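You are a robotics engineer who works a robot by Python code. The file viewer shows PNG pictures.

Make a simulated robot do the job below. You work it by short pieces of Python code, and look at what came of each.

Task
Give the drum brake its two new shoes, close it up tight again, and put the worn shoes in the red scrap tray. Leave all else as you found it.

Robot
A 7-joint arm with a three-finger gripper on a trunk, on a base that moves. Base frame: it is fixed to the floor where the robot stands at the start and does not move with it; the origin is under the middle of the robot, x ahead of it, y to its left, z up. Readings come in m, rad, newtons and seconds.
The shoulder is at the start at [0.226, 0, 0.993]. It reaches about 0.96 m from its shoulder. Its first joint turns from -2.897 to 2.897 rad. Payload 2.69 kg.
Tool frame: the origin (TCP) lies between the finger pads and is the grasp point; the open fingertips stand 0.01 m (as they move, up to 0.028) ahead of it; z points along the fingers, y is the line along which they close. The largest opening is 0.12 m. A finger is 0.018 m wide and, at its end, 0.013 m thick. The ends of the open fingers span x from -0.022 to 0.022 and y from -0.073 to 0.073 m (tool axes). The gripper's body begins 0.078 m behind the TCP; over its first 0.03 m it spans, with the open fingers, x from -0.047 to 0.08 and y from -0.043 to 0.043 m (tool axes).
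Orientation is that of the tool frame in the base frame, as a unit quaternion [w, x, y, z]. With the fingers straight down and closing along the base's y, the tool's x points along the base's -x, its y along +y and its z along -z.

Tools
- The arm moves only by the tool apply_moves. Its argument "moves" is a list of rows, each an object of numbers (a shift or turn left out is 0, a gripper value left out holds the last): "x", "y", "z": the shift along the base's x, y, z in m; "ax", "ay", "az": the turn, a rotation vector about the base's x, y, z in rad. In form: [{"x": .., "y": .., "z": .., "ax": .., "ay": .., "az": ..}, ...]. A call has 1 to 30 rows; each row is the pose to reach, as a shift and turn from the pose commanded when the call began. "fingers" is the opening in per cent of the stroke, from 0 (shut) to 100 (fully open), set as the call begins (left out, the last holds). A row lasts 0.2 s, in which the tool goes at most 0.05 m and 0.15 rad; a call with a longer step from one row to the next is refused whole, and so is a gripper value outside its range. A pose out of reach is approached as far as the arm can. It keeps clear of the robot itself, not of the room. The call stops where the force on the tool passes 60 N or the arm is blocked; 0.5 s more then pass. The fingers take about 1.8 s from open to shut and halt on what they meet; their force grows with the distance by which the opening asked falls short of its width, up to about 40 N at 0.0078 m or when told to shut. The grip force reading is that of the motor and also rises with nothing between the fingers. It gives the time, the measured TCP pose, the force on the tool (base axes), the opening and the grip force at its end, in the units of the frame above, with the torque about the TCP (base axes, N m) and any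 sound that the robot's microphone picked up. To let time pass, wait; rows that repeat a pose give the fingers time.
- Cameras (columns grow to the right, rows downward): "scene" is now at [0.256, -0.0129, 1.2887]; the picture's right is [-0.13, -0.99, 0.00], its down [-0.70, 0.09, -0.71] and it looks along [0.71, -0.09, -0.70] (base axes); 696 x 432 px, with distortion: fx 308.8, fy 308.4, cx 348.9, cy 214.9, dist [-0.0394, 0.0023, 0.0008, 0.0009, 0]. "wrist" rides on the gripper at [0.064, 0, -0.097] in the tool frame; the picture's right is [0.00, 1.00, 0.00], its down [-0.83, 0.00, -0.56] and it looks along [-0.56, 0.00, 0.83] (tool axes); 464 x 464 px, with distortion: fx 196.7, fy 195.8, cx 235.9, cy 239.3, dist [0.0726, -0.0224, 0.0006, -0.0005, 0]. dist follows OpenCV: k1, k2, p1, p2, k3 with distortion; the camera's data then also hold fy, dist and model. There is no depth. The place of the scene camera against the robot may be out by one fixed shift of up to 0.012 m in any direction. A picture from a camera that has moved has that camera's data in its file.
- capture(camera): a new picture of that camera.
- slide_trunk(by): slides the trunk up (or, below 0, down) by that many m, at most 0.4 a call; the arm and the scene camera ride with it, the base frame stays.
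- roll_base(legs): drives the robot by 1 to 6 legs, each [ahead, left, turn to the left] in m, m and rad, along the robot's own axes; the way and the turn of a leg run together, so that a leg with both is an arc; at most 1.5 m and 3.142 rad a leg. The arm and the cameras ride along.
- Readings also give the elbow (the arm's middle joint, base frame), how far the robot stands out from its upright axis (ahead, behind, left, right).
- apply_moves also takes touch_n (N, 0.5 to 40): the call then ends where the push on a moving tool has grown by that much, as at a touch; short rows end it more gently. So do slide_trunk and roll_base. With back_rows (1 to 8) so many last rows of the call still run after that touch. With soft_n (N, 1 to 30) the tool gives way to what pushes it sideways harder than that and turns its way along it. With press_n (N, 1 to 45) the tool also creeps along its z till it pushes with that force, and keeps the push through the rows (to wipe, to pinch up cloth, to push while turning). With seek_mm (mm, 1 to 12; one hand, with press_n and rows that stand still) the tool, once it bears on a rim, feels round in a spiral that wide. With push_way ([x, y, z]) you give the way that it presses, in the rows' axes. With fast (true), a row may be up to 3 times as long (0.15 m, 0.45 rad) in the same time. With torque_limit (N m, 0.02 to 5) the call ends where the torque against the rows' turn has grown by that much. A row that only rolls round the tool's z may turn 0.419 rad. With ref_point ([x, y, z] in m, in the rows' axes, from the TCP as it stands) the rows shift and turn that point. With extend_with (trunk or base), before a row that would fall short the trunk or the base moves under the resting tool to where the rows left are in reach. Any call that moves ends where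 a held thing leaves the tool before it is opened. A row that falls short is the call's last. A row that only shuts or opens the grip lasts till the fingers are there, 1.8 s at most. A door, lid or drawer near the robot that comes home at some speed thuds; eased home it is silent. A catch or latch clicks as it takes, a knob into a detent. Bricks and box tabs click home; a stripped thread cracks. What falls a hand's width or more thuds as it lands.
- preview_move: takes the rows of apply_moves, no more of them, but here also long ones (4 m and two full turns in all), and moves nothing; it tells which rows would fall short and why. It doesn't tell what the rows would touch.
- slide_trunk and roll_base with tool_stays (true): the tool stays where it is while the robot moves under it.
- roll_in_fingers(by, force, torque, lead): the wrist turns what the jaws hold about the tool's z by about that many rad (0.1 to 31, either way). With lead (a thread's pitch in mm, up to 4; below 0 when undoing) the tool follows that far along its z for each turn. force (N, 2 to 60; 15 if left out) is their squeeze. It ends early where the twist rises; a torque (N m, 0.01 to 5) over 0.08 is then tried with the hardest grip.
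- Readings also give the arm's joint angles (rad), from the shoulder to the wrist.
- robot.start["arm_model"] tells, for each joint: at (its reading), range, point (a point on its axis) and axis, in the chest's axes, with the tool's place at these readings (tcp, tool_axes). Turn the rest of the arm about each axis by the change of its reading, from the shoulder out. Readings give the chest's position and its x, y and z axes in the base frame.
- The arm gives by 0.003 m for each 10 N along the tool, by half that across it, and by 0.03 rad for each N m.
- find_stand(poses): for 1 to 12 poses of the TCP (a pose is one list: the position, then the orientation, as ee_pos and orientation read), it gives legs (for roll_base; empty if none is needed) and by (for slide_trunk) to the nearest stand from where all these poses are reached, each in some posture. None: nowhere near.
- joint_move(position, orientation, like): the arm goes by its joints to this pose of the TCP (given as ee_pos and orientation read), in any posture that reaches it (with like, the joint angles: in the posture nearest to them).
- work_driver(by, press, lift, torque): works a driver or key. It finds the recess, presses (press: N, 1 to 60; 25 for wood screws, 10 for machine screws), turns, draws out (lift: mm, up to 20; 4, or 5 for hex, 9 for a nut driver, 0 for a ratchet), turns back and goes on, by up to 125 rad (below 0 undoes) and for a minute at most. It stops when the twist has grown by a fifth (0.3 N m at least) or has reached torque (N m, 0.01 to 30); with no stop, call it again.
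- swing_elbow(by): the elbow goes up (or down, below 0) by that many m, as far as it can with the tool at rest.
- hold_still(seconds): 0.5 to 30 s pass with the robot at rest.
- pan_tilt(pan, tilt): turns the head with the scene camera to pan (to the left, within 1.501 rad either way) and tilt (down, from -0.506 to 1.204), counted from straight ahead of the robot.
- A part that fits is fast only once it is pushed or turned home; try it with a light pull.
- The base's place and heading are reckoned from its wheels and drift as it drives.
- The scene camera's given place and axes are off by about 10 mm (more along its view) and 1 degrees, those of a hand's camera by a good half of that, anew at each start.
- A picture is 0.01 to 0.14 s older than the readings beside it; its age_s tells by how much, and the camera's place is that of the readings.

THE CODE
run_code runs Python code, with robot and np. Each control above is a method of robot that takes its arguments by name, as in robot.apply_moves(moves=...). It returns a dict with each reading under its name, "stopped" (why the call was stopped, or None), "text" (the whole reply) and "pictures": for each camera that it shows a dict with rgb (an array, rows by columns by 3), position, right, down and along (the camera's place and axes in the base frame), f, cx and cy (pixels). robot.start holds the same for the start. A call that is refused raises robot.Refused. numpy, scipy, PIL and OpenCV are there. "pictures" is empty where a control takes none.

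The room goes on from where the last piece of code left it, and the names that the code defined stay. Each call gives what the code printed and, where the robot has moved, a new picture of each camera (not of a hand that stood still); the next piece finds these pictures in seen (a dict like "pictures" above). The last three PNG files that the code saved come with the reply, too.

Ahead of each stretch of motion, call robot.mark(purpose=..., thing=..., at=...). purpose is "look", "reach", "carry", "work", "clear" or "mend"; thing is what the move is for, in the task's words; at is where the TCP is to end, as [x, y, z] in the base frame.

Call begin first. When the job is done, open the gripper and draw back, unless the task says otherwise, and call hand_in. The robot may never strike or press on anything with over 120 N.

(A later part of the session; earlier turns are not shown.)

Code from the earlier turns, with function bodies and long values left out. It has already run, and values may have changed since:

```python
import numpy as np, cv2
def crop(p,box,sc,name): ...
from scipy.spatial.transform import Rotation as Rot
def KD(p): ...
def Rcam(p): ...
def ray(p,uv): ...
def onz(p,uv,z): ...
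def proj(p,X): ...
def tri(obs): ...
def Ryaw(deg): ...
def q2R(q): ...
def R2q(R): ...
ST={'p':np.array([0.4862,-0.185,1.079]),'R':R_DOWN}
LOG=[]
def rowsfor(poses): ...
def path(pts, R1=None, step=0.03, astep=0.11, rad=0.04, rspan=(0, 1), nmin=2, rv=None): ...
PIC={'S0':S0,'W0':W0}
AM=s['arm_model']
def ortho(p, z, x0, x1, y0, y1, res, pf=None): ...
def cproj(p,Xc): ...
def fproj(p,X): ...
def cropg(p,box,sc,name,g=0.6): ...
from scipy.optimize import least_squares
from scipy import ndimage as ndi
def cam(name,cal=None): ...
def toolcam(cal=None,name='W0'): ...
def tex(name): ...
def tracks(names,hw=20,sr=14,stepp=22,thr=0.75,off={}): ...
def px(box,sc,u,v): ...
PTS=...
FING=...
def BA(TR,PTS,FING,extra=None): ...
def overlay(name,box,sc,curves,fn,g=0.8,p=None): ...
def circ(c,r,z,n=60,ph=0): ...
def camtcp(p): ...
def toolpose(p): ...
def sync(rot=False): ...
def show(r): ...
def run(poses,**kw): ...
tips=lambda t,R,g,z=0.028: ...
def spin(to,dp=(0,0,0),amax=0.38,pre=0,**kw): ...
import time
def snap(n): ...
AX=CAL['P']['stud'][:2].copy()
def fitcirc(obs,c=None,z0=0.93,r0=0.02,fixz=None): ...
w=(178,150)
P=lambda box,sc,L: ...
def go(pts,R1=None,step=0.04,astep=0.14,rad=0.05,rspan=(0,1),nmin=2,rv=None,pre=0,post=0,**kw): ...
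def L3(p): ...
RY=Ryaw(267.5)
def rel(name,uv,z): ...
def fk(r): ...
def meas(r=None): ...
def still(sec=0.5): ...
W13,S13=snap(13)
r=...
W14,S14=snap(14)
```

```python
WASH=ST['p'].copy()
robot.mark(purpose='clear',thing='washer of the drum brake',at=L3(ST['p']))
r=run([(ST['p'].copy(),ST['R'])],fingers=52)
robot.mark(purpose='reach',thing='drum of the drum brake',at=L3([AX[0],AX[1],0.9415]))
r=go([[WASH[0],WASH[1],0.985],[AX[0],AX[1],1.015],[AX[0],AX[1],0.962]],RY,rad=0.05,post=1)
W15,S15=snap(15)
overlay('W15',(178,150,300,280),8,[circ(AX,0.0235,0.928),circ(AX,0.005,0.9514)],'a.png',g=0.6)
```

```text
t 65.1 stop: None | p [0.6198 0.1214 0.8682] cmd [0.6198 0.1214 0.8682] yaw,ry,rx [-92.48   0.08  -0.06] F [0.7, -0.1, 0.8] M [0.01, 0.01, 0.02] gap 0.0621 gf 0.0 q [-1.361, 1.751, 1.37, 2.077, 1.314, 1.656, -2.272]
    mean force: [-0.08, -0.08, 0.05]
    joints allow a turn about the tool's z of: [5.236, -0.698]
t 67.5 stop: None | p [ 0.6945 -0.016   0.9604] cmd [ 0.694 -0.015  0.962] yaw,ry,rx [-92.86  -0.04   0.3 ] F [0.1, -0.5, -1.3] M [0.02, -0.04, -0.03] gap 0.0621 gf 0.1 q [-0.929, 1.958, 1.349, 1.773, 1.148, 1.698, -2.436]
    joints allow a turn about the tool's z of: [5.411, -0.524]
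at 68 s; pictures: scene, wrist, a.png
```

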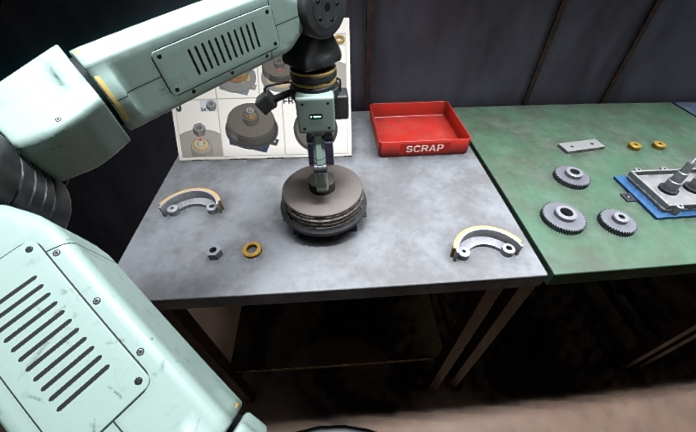

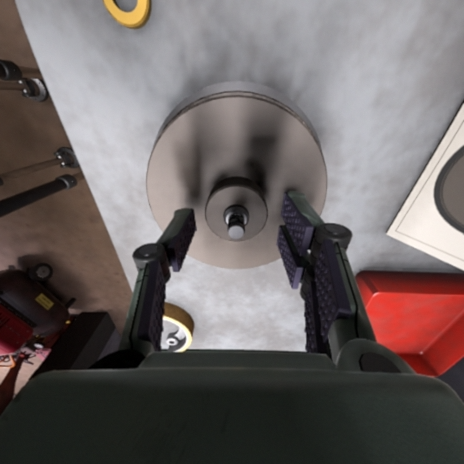

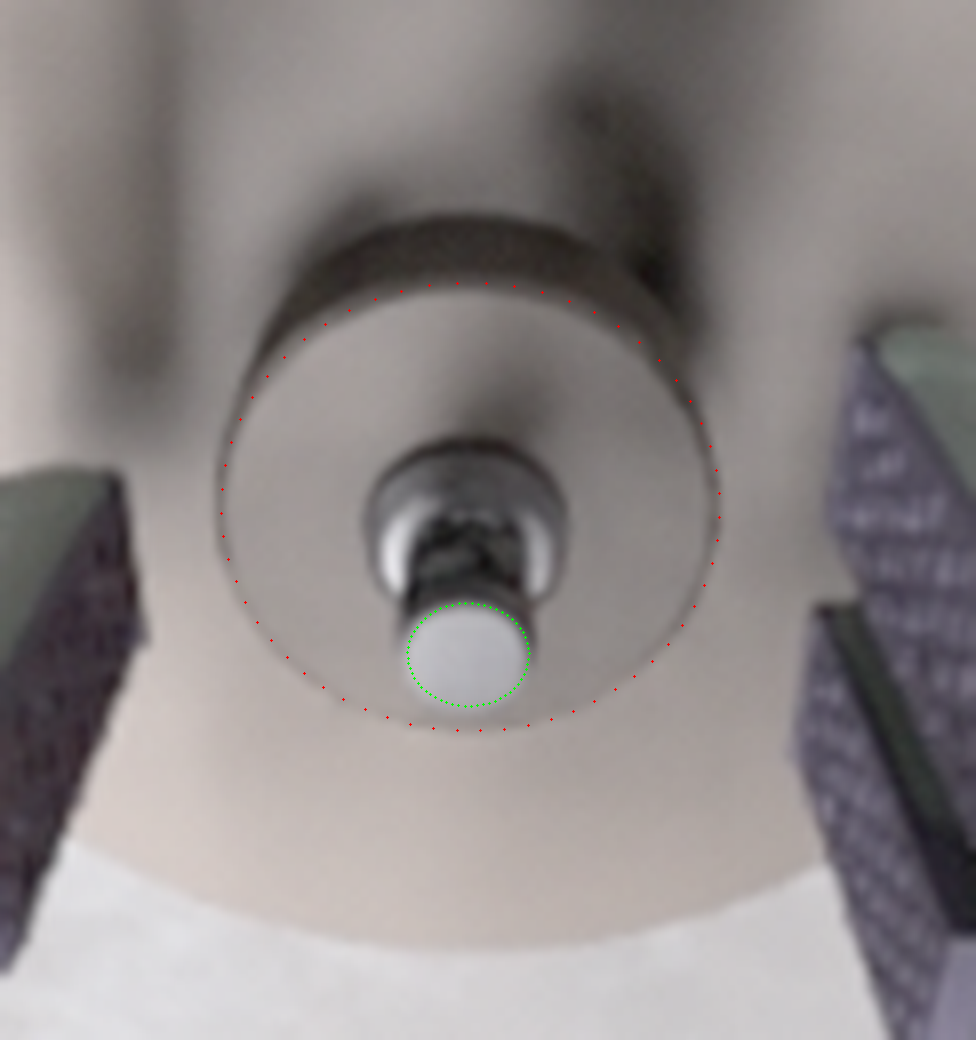

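```python
r=go([0.6937,-0.0148,0.9425],step=0.006,touch_n=4)
r=run([(ST['p'].copy(),ST['R'])]*2,fingers=0)
W16,S16=snap(16)
overlay('W16',(168,160,310,300),7,[circ(AX,0.0235,0.928),circ(AX,0.005,0.9514)],'a.png',g=0.6);cropg(S16,(295,150,350,205),18,'c.png',g=0.7)
```

```text
t 68.8 stop: None | p [ 0.6935 -0.0154  0.9421] cmd [ 0.6937 -0.0148  0.9425] yaw,ry,rx [-92.95  -0.1    0.23] F [0.1, 0.9, -0.1] M [0.02, 0.03, -0.04] gap 0.0621 gf 0.1 q [-0.937, 1.937, 1.372, 1.805, 1.171, 1.669, -2.443]
    joints allow a turn about the tool's z of: [5.411, -0.524]
t 69.9 stop: None | p [ 0.6932 -0.0156  0.9419] cmd [ 0.6937 -0.0148  0.9425] yaw,ry,rx [-92.94   0.07   0.23] F [-3.6, 0.4, 0.2] M [-0.01, 0.01, -0.01] gap 0.0467 gf 39.5 q [-0.935, 1.937, 1.374, 1.803, 1.169, 1.67, -2.443]
    mean force: [-1.71, 0.42, -0.08]
    joints allow a turn about the tool's z of: [5.411, -0.524]
at 70 s; pictures: scene, wrist, a.png, c.png
```

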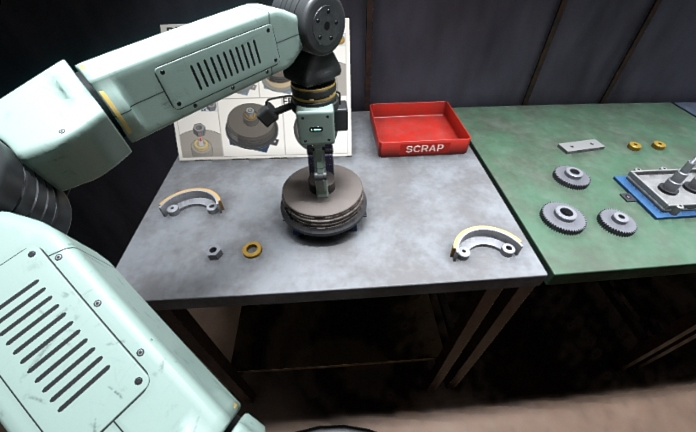

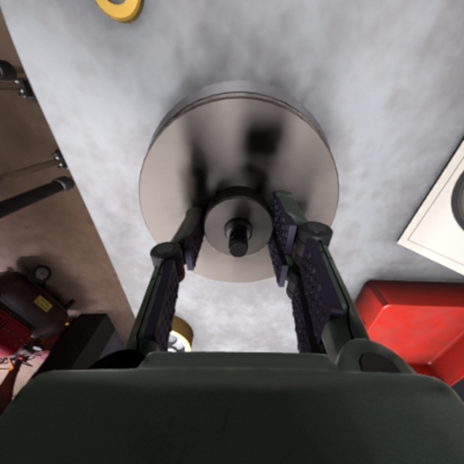

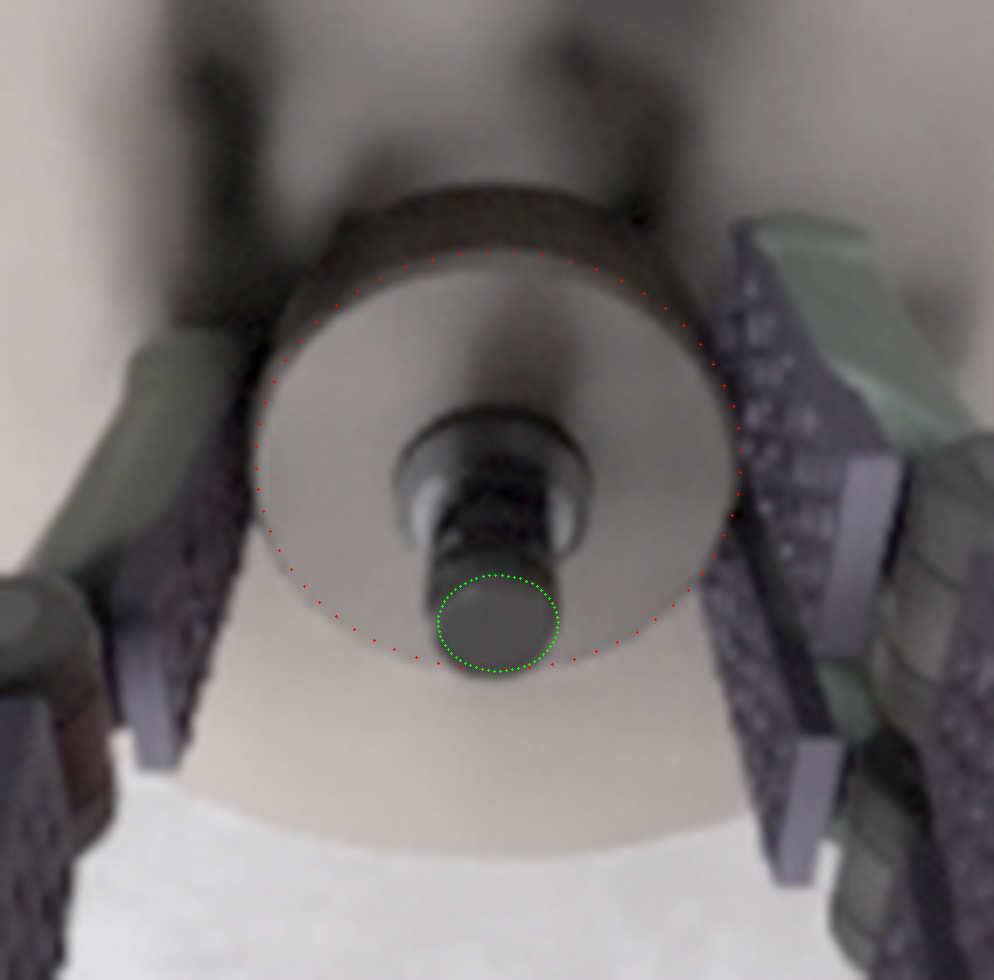

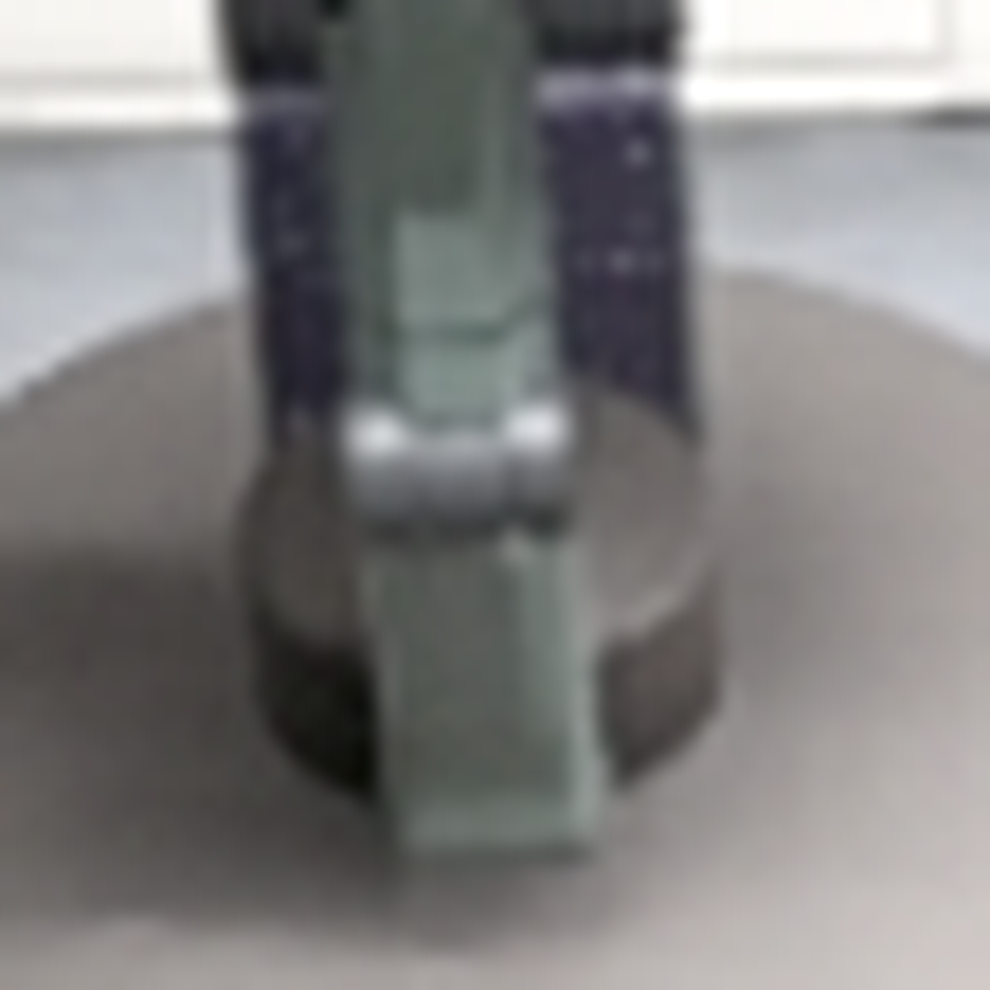

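```python
DRUM_SEAT=meas()[0]
robot.mark(purpose='carry',thing='drum of the drum brake',at=[0.74,-0.225,0.91])
r=go([0.6932,-0.0148,0.99],step=0.005,touch_n=28)
W17,S17=snap(17)
cropg(W17,(128,70,350,300),4.5,'a.png');cropg(S17,(265,120,380,250),8,'c.png',g=0.7)
```

```text
t 73.0 stop: None | p [ 0.6942 -0.0153  0.9884] cmd [ 0.6932 -0.0148  0.99  ] yaw,ry,rx [-92.9    0.45   0.22] F [-5.2, -0.7, -13.8] M [-0.07, 0.27, -0.05] gap 0.0467 gf 39.2 q [-0.918, 1.984, 1.307, 1.719, 1.112, 1.756, -2.419]
    joints allow a turn about the tool's z of: [5.411, -0.524]
at 73 s; pictures: scene, wrist, a.png, c.png
```

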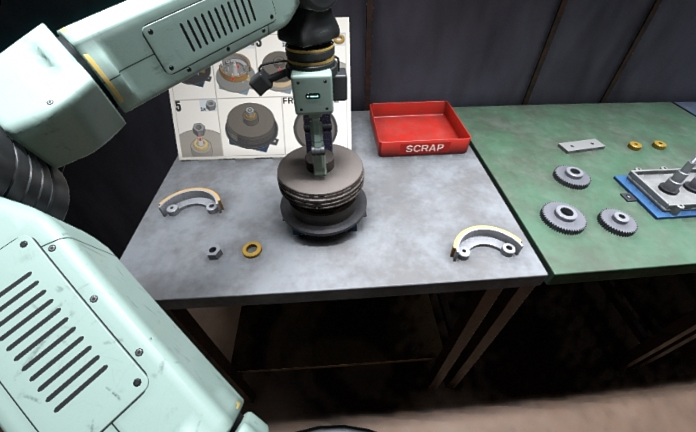

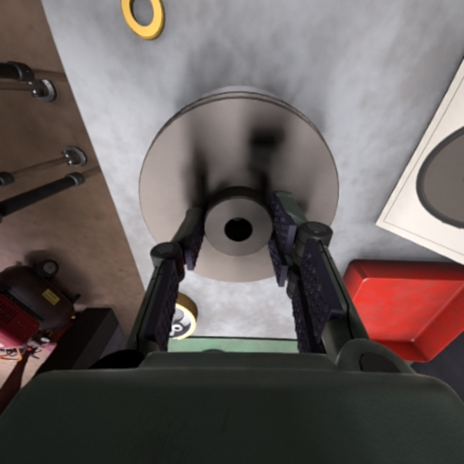

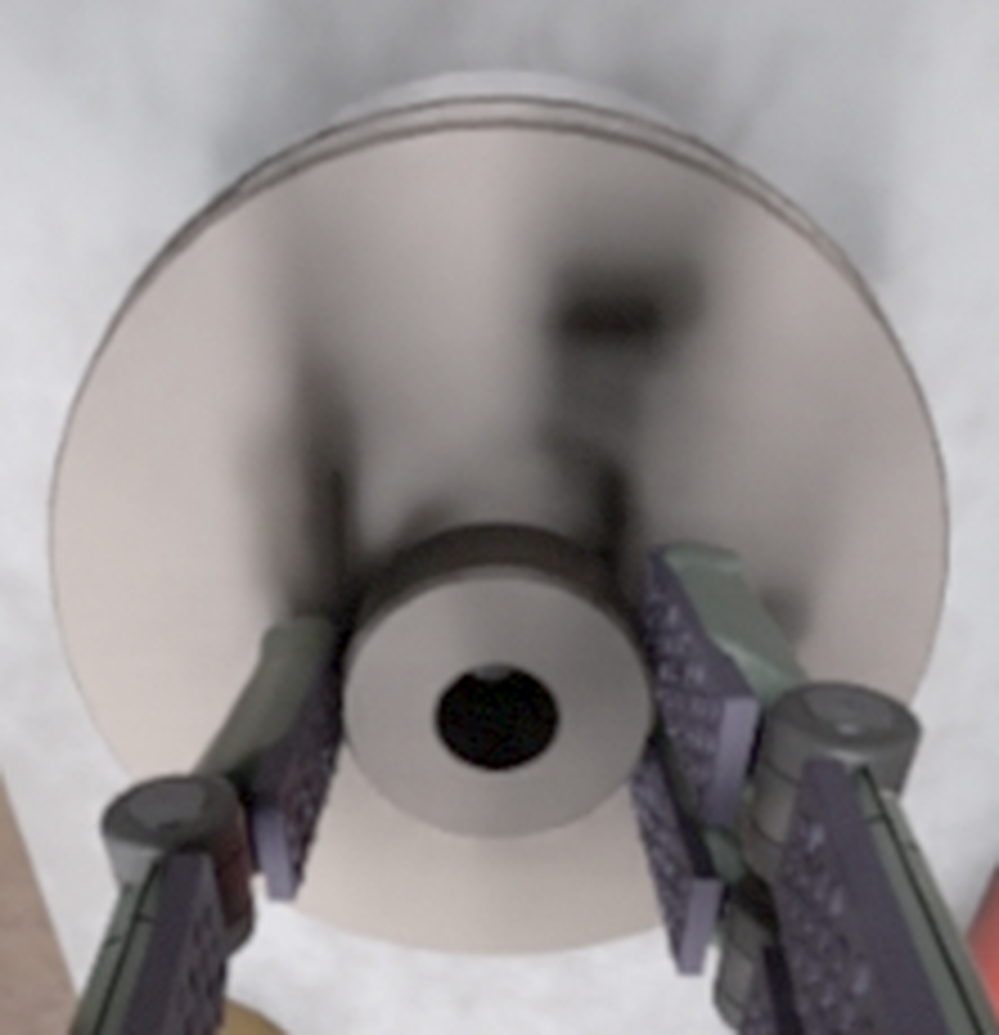

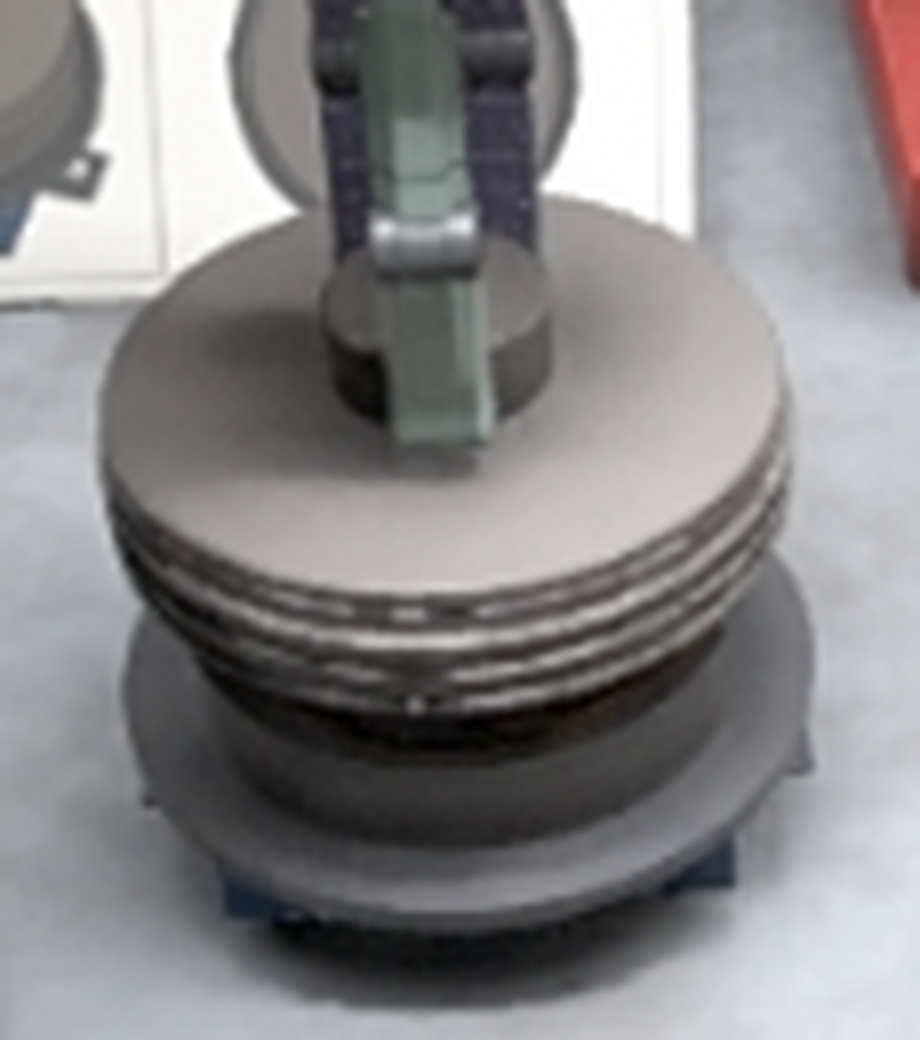

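```python
print('plate',fitcirc([('S17',P((265,120),8,[(125,690),(150,790),(280,885),(480,915),(680,855),(790,750),(814,660)]))],AX,0.865,0.08))
print('drum bottom',fitcirc([('S17',P((265,120),8,[(125,565),(220,665),(330,705),(450,716),(600,692),(720,625),(780,540)]))],AX,0.915,0.074))
print([onz(cam('S17'),uv,0.8365) for uv in[(381,156),(467,153),(485,237)]])
r=go([[0.6922,-0.0148,1.068],[0.74,-0.225,1.045],[0.74,-0.225,0.928]],rad=0.03,step=0.028)
```

```text
plate (array([ 0.8703,  0.0817,  0.694 , -0.015 ]), np.float64(0.28357870703758314))
drum bottom (array([ 0.9229,  0.0745,  0.694 , -0.015 ]), np.float64(0.7910371861105185))
[array([ 0.8723, -0.166 ,  0.8365]), array([ 0.855 , -0.3777,  0.8365]), array([ 0.5925, -0.3029,  0.8365])]
t 78.0 stop: None | p [ 0.7401 -0.2254  0.9293] cmd [ 0.74  -0.225  0.928] yaw,ry,rx [-93.     0.05   0.24] F [1.6, -0.4, -11.9] M [0.01, -0.01, 0.0] gap 0.0467 gf 38.8 q [-0.347, 1.969, 1.566, 1.445, 1.178, 1.627, -2.628]
    joints allow a turn about the tool's z of: [5.585, -0.349]
at 78 s; pictures: scene, wrist
```

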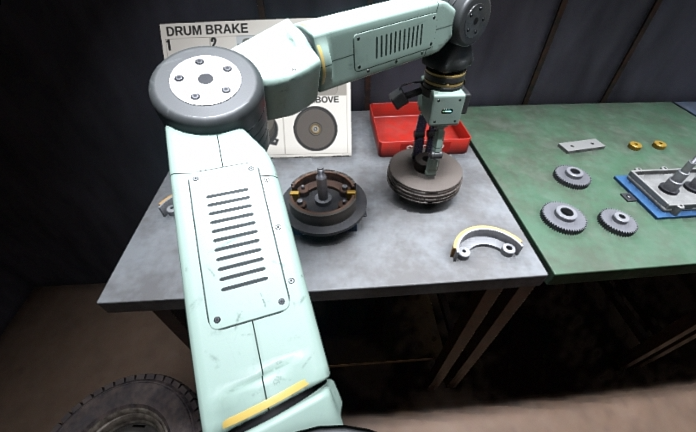

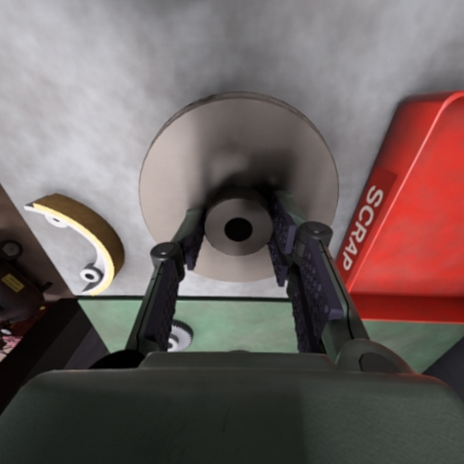

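```python
W18,S18=snap(18)
r=go([0.74,-0.225,0.895],step=0.004,touch_n=11)
W19,S19=snap(19)
cropg(S19,(275,155,375,245),11,'a.png',g=0.7);cropg(W19,(10,180,140,310),8,'b.png',g=0.9)
```

```text
t 80.5 stop: stopped in row 10: the force on the tool changed by as much as was asked; the commanded pose now lies on the row's line, as far along as the tool got | p [ 0.7405 -0.2252  0.9043] cmd [ 0.7405 -0.2252  0.9043] yaw,ry,rx [-92.92  -0.1    0.2 ] F [0.3, -0.3, -8.3] M [-0.01, -0.19, 0.01] gap 0.0467 gf 38.9 q [-0.353, 1.941, 1.593, 1.477, 1.203, 1.587, -2.642]
    joints allow a turn about the tool's z of: [5.585, -0.349]
    stopped in row 10: the force on the tool changed by as much as was asked; the commanded pose now lies on the row's line, as far along as the tool got
at 81 s; pictures: scene, wrist, a.png, b.png
```

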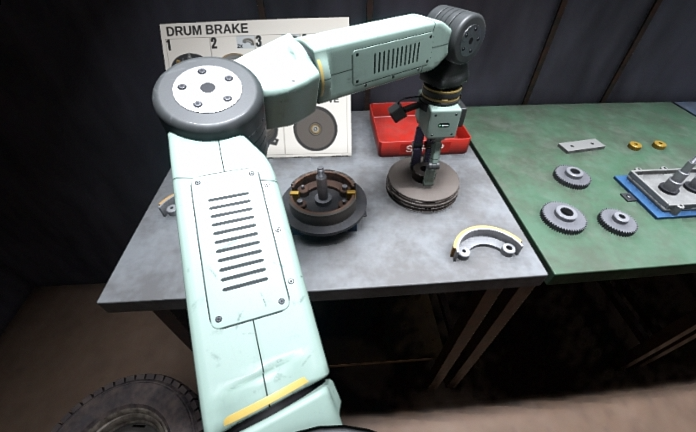

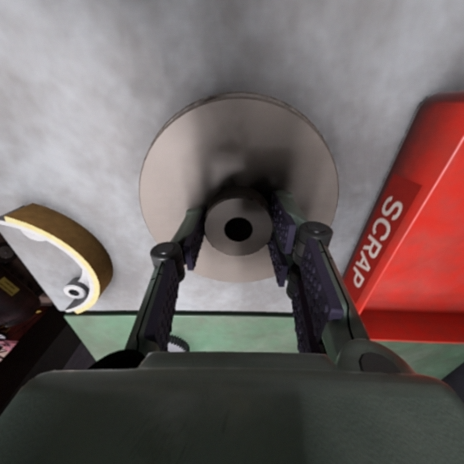

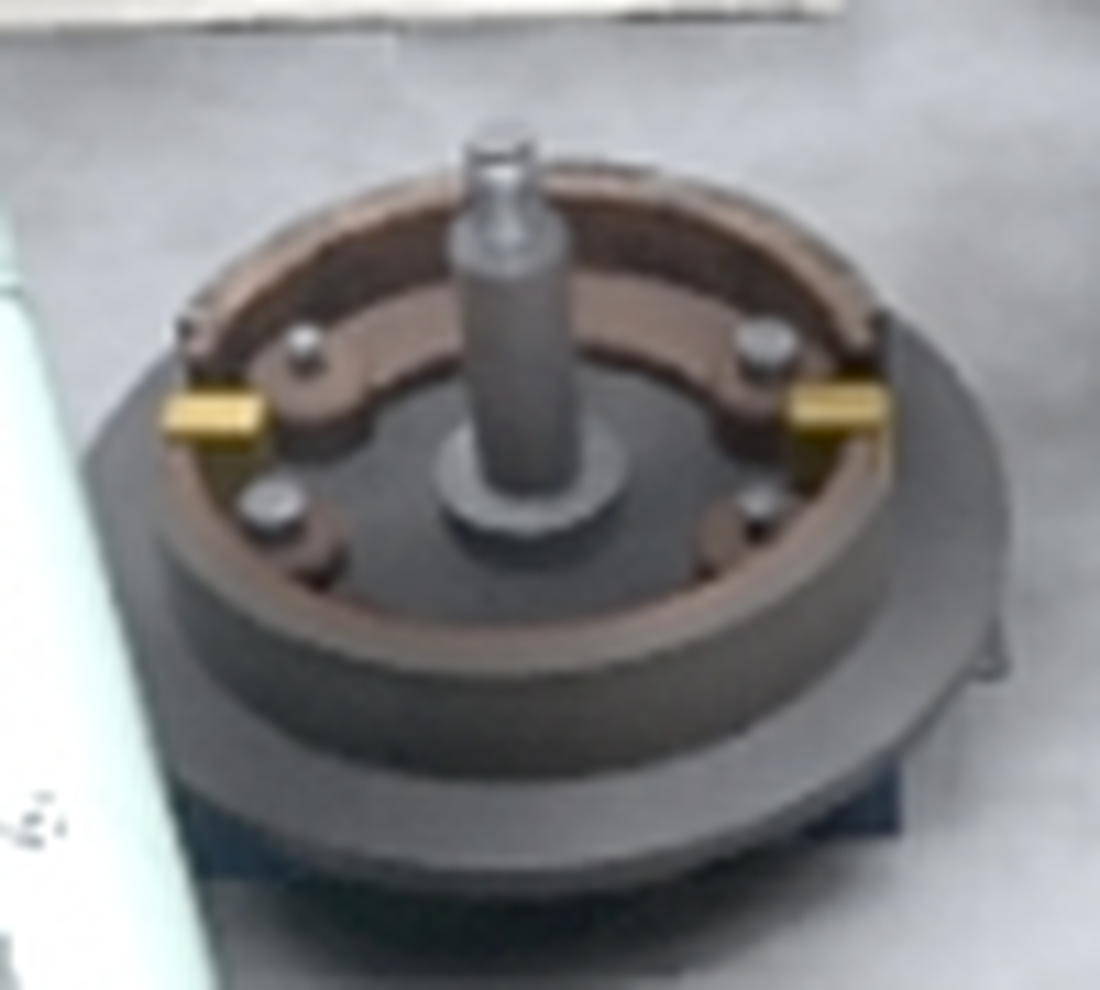

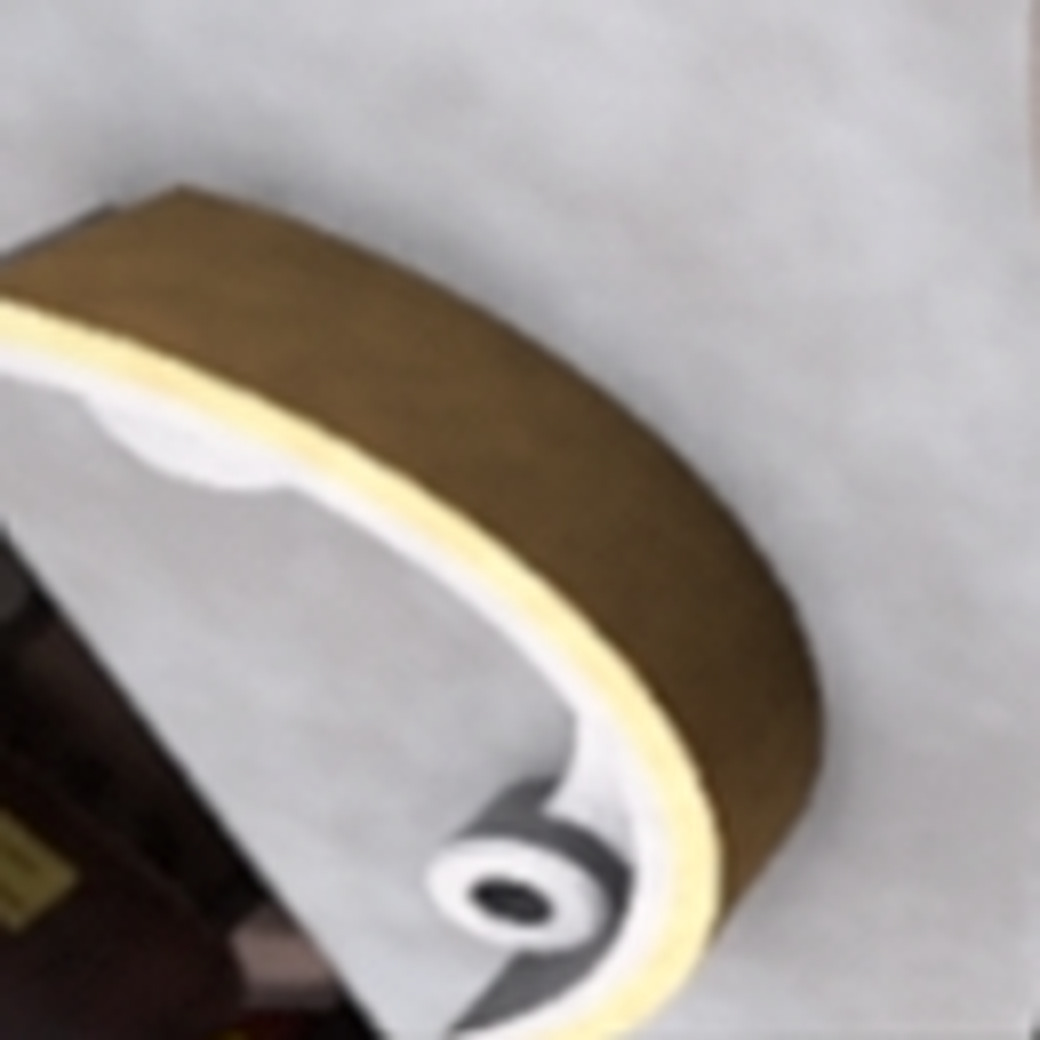

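```python
b=(275,155)
print('old outer top',fitcirc([('S19',P(b,11,[(162,500),(215,585),(330,650),(480,677),(640,660),(780,600),(880,510),(560,160),(750,205),(330,205)]))],AX,0.9,0.06))
print('old inner top',fitcirc([('S19',P(b,11,[(200,475),(270,565),(380,613),(490,627),(640,610),(760,555),(830,480),(600,198),(750,250),(330,243),(240,320),(430,205)]))],AX,0.9,0.06))
print('old outer bottom',fitcirc([('S19',P(b,11,[(185,630),(250,705),(370,765),(510,780),(660,760),(790,700),(875,610)]))],AX,0.87,0.06))
for nm,uv in dict(farsmall=(304,341),farbig=(768,342),nearbig=(272,498),nearsmall=(762,502)).items():
    print(nm,[onz(cam('S19'),px(b,11,*uv),z) for z in(0.895,0.9)])
b2=(10,180)
top=[('W19',P(b2,8,[(5,298),(150,353),(300,422),(450,512),(580,617),(680,738),(721,860),(700,960)])),('W0',P((110,150),7,[(240,375),(320,455),(420,512),(530,533),(640,510),(715,440),(740,390)])),('S1',P((420,190),7,[(232,395),(270,312),(350,258),(440,243),(540,258),(640,302),(712,355)]))]
bot=[('W19',P(b2,8,[(185,186),(330,228),(480,305),(620,402),(740,525),(805,635),(826,730)]))]
def f(x):
    o=[]
    for obs,z in((top,x[3]),(bot,0.8365)):
        for n,L in obs: o+=[np.linalg.norm(onz(cam(n),uv,z)[:2]-x[:2])-x[2] for uv in L]
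    return np.array(o)*1000
so=least_squares(f,[0.54,-0.285,0.065,0.862],x_scale=0.001); print(so.x,so.fun.round(1))
print('Rbig',tri([(cam('W19'),px(b2,8,510,900))]+[(cam(n),uv) for n,uv in PTS['Rbig'].items()]))
```

```text
old outer top (array([ 0.898 ,  0.0647,  0.694 , -0.015 ]), np.float64(0.95927940571032))
old inner top (array([ 0.8983,  0.055 ,  0.694 , -0.015 ]), np.float64(0.6316338426152173))
old outer bottom (array([ 0.8726,  0.0637,  0.694 , -0.015 ]), np.float64(0.22039432220165014))
farsmall [array([0.7181, 0.0215, 0.895 ]), array([0.712, 0.021, 0.9  ])]
farbig [array([ 0.7061, -0.0575,  0.895 ]), array([ 0.7002, -0.0568,  0.9   ])]
nearbig [array([0.6788, 0.0277, 0.895 ]), array([0.6732, 0.0272, 0.9   ])]
nearsmall [array([ 0.6662, -0.0516,  0.895 ]), array([ 0.6608, -0.0511,  0.9   ])]
[ 0.5358 -0.2828  0.065   0.8635] [ 1.1  0.3  0.2  0.3  0.4  0.6  0.2 -0.1  0.5 -0.6 -0.   0.8  1.6  0.1
 -0.3  0.4 -0.7  0.3  1.3  1.2  0.2 -0.4 -0.8 -0.1 -0.8 -1.2 -1.6 -1.5
 -1.1]
Rbig (array([ 0.5537, -0.3237,  0.8517]), [0.000800401649915167, 0.0005292107489338973, 0.000333333155686648])
at 81 s; pictures: none, as the robot has not moved
```

```python
robot.mark(purpose='clear',thing='drum of the drum brake',at=L3(ST['p']))
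r=run([(ST['p']+[0,0,-0.0025],ST['R'])]*5,fingers=52)
sync(); DRUM=ST['p'].copy()
def U(deg): return np.array([np.cos(np.radians(deg)),np.sin(np.radians(deg))])
TH=-8.7; RS=Ryaw(270+TH); G=AX+0.060*U(TH)
robot.mark(purpose='reach',thing='far worn shoe',at=L3([G[0],G[1],0.919]))
r=go([[DRUM[0],DRUM[1],0.99],[G[0],G[1],0.992]],RS,rad=0.055,rspan=(0.15,1),post=1)
W20,S20=snap(20)
cropg(W20,(80,80,300,280),5,'a.png',g=0.8)
```

```text
t 82.3 stop: None | p [ 0.7403 -0.2258  0.9006] cmd [ 0.7405 -0.2252  0.9018] yaw,ry,rx [-92.89   0.01   0.18] F [-0.2, 0.0, 0.8] M [-0.02, 0.02, 0.01] gap 0.0624 gf 0.1 q [-0.351, 1.936, 1.599, 1.478, 1.206, 1.581, -2.644]
    mean force: [-0.05, -0.12, -0.04]
    joints allow a turn about the tool's z of: [5.585, -0.349]
t 84.5 stop: None | p [ 0.7538 -0.0237  0.9913] cmd [ 0.7534 -0.0241  0.992 ] yaw,ry,rx [-98.45   0.02  -0.21] F [0.8, -0.7, 0.4] M [0.03, -0.01, 0.01] gap 0.0624 gf 0.0 q [-0.777, 1.998, 1.41, 1.491, 1.147, 1.747, -2.211]
    joints allow a turn about the tool's z of: [5.236, -0.873]
at 85 s; pictures: scene, wrist, a.png
```

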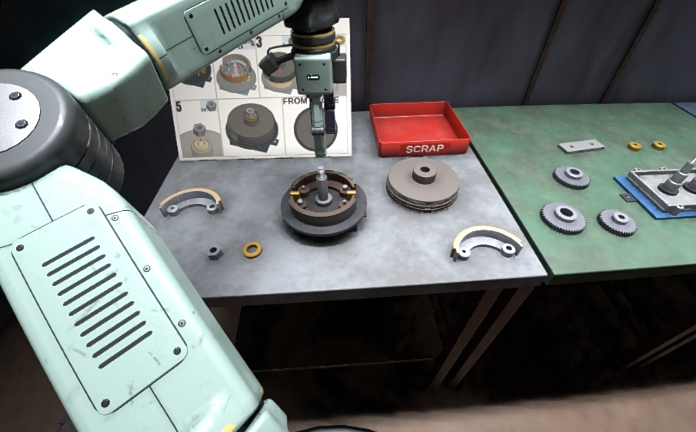

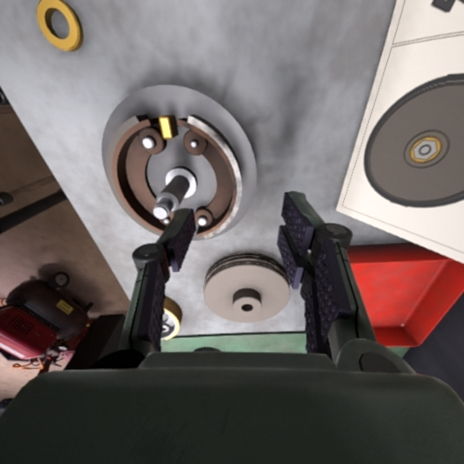

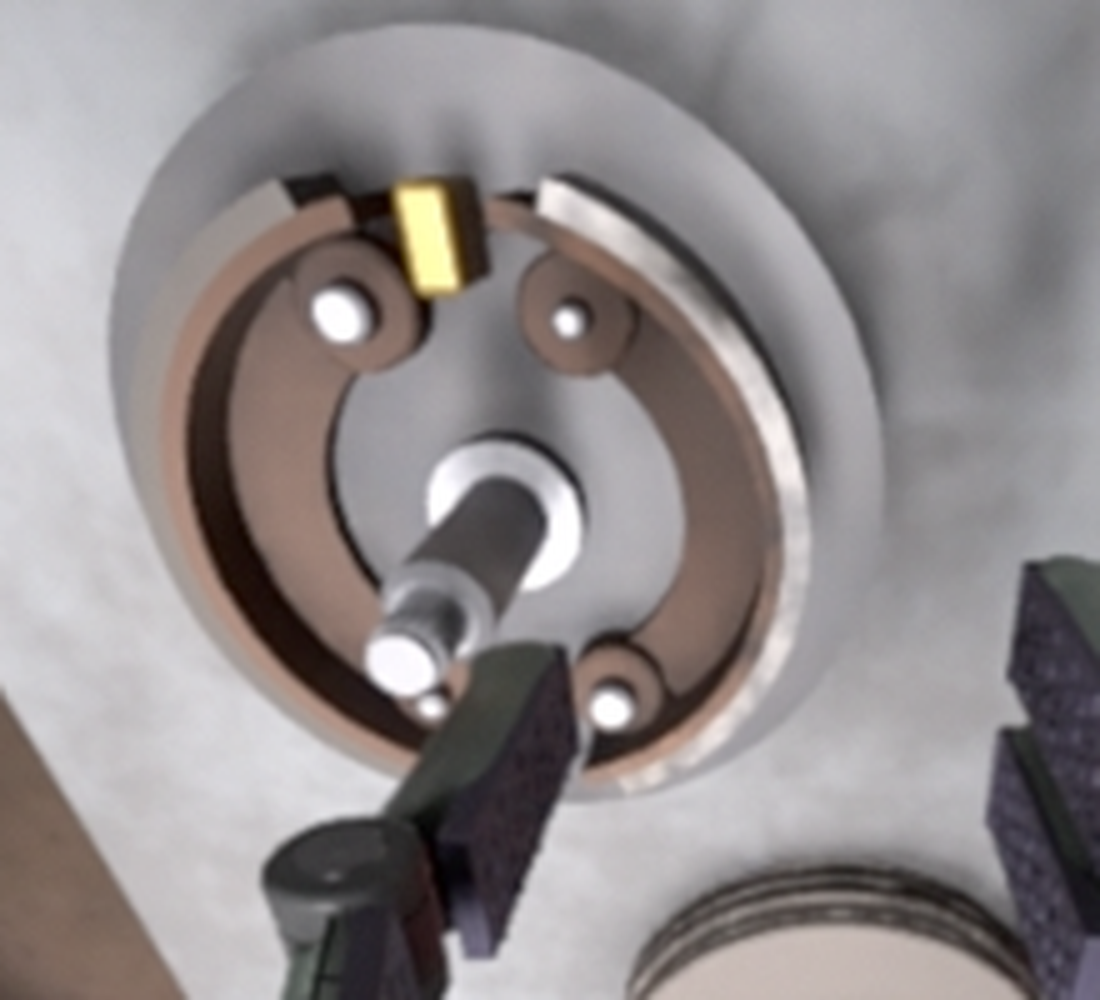

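```python
def blob(name,uv,rad,bright=True,frac=0.5):
    g=np.asarray(PIC[name]['rgb']).astype(np.float32).min(2) if bright else np.asarray(PIC[name]['rgb']).astype(np.float32).mean(2)
    k=8; n=int(2*rad*k)+1; uu,vv=np.meshgrid(uv[0]+(np.arange(n)-n//2)/k,uv[1]+(np.arange(n)-n//2)/k)
    p=cv2.remap(g,uu.astype(np.float32),vv.astype(np.float32),cv2.INTER_CUBIC); p=p if bright else -p
    rr=np.hypot(uu-uv[0],vv-uv[1]); hi=p[rr<1.2].max(); lo=np.percentile(p[(rr>rad-1)&(rr<rad)],70)
    lab,_=ndi.label((p>lo+frac*(hi-lo))&(rr<rad)); m=lab==lab[n//2,n//2]
    return np.array([uu[m].mean(),vv[m].mean()])
w2=(80,80)
for k,uv,rd,suv in(('fs',(568,320),6,(304,341)),('fb',(611,708),6.5,(768,342)),('nb',(338,315),9,(272,498)),('ns',(430,708),3.5,(762,502))):
    PTS[k]={'W20':blob('W20',px(w2,5,*uv),rd),'S19':px((275,155),11,*suv)}; print(k,px(w2,5,*uv),PTS[k])
PTS['stud']['W20']=blob('W20',px(w2,5,401,663),10)
PTS['stud']['W15']=px(w,8,467,657)
PTS['cardeye']['W20']=np.array([424.3,149.8])
PTS['Rbig']['W19']=px(b2,8,510,900)
TR=tracks(['W1','W0','W2','W3','W4','W6','W15','W20','W19','S1']); print(len(TR),{n:sum(n in o for _,o in TR) for n in['W15','W19','W20']})
CAL=BA(TR,PTS,FING); AX=CAL['P']['stud'][:2].copy()
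for k in('fs','fb','nb','ns'):
    d=CAL['P'][k][:2]-AX; print(k,np.linalg.norm(d),np.degrees(np.arctan2(d[1],d[0])))
print('web inner',fitcirc([('S19',P((275,155),11,[(375,380),(430,355),(600,344),(660,355),(705,375)])),('W20',P(w2,5,[(625,385),(665,440),(685,510),(678,580),(640,630),(345,390),(325,460),(335,520),(370,580)]))],AX,0.885,0.04))
overlay('W20',(80,80,300,280),5,[circ(AX,0.065,0.898,120),circ(AX,0.056,0.898,120),circ(AX,0.065,0.872,120),circ(AX,0.038,0.885,120),circ(AX,0.082,0.871,120)],'a.png')
```

```text
fs [193.1 143.5] {'W20': array([192.9232, 144.1698]), 'S19': array([302.1364, 185.5   ])}
fb [201.7 221.1] {'W20': array([201.5503, 221.5786]), 'S19': array([344.3182, 185.5909])}
nb [147.1 142.5] {'W20': array([147.1257, 142.9576]), 'S19': array([299.2273, 199.7727])}
ns [165.5 221.1] {'W20': array([165.6098, 221.0992]), 'S19': array([343.7727, 200.1364])}
137 {'W15': 36, 'W19': 2, 'W20': 0}
rms 0.40090187091008034 n 1275
w [ 0.0057  0.0001 -0.0046  0.0088 -0.0065 -0.0008] +- [0.0003 0.0003 0.0008 0.0008 0.0009 0.002 ]
s [ 0.0048  0.0016 -0.0184  0.0136  0.0131 -0.0038] +- [0.0009 0.0011 0.001  0.0009 0.001  0.0021]
zt 0.8367220767106534 +- 0.0009670534728120543
fz [0.01  0.028] +- [0.0007 0.0009]
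W0 [ 0.0002  0.0001 -0.0003  0.001   0.0007  0.0005]
W1 [ 0.0004 -0.0002 -0.0004 -0.0005  0.0001 -0.0009]
W15 [ 0.     -0.0002  0.0002 -0.0005 -0.0004  0.0011]
W19 [ 0.0002  0.      0.0005 -0.0002  0.0003  0.0001]
W2 [-0.0009 -0.0008 -0.0001 -0.0013  0.001  -0.0002]
W20 [ 0.0004  0.0005 -0.0003  0.0001 -0.0002 -0.0002]
W3 [-0.0007  0.0004  0.001   0.0003 -0.0006  0.0007]
W4 [-0.0002 -0.     -0.0004 -0.0001  0.0004  0.0008]
W6 [ 0.0004  0.0002  0.0001 -0.001  -0.0003 -0.0035]
stud [ 0.6938 -0.0151  0.9516] +- [0.0004 0.0003 0.0009]
cardc [ 0.8808 -0.0945  0.8408] +- [0.0012 0.0008 0.0015]
cardeye [ 0.921  -0.0143  0.8971] +- [0.0014 0.0007 0.0014]
Rsmall [ 0.5579 -0.2441  0.8515] +- [0.0016 0.0012 0.0028]
Rbig [ 0.5533 -0.3235  0.8516] +- [0.0008 0.0008 0.0011]
Lsmall [0.7433 0.2885 0.85  ] +- [0.0016 0.0018 0.0019]
fs [0.7198 0.0214 0.8936] +- [0.0006 0.0005 0.0013]
fb [ 0.7076 -0.0578  0.8938] +- [0.0006 0.0006 0.0012]
nb [0.6796 0.0277 0.8942] +- [0.0006 0.0005 0.0012]
ns [ 0.6673 -0.0517  0.8938] +- [0.0006 0.0006 0.0012]
fs 0.04485074051794555 54.55845359673476
fb 0.04488253521352186 -72.04439746890912
nb 0.04510993362062858 108.3281077854021
ns 0.04512831162945325 -125.93207424581387
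web inner (array([ 0.8799,  0.0381,  0.6938, -0.0151]), np.float64(0.8491878056307619))
at 85 s; pictures: a.png
```

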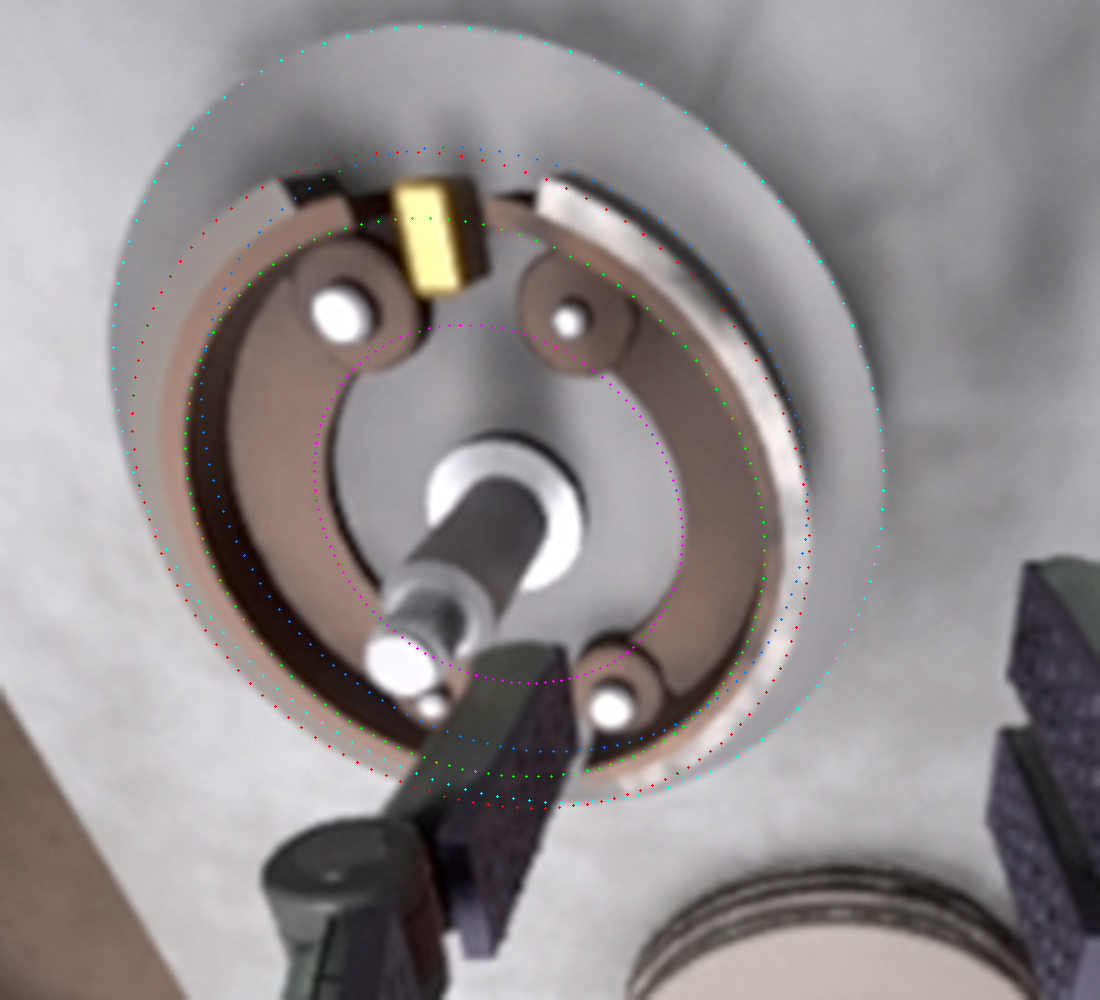

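```python
TH=-8.8; RS=Ryaw(270+TH-0.2); G=AX+0.0596*U(TH)
robot.mark(purpose='reach',thing='far worn shoe',at=L3([G[0],G[1],0.9155]))
r=go([G[0]-0.0004,G[1]-0.0004,0.934],RS,step=0.02,fingers=20)
r=go([G[0]-0.0004,G[1]-0.0004,0.9155],RS,step=0.006,touch_n=4)
W21,S21=snap(21)
def brake(): return [circ(AX,0.065,0.898,120),circ(AX,0.055,0.898,120),np.array([CAL['P'][k] for k in('fs','fb','nb','ns')])]
overlay('W21',(80,90,320,310),4.5,brake(),'a.png')
```

```text
t 85.8 stop: None | p [ 0.7513 -0.025   0.9353] cmd [ 0.7523 -0.0246  0.934 ] yaw,ry,rx [-98.95   0.03  -0.18] F [-0.4, 0.5, 0.4] M [-0.02, 0.02, -0.01] gap 0.0236 gf 0.1 q [-0.799, 1.936, 1.468, 1.59, 1.199, 1.658, -2.241]
    joints allow a turn about the tool's z of: [5.236, -0.873]
t 87.0 stop: None | p [ 0.7522 -0.024   0.9163] cmd [ 0.7523 -0.0246  0.9155] yaw,ry,rx [-98.96   0.02  -0.19] F [-0.1, 0.0, -0.2] M [0.0, -0.01, -0.01] gap 0.0236 gf 0.1 q [-0.803, 1.915, 1.492, 1.613, 1.222, 1.628, -2.248]
    joints allow a turn about the tool's z of: [5.236, -0.873]
at 87 s; pictures: scene, wrist, a.png
```

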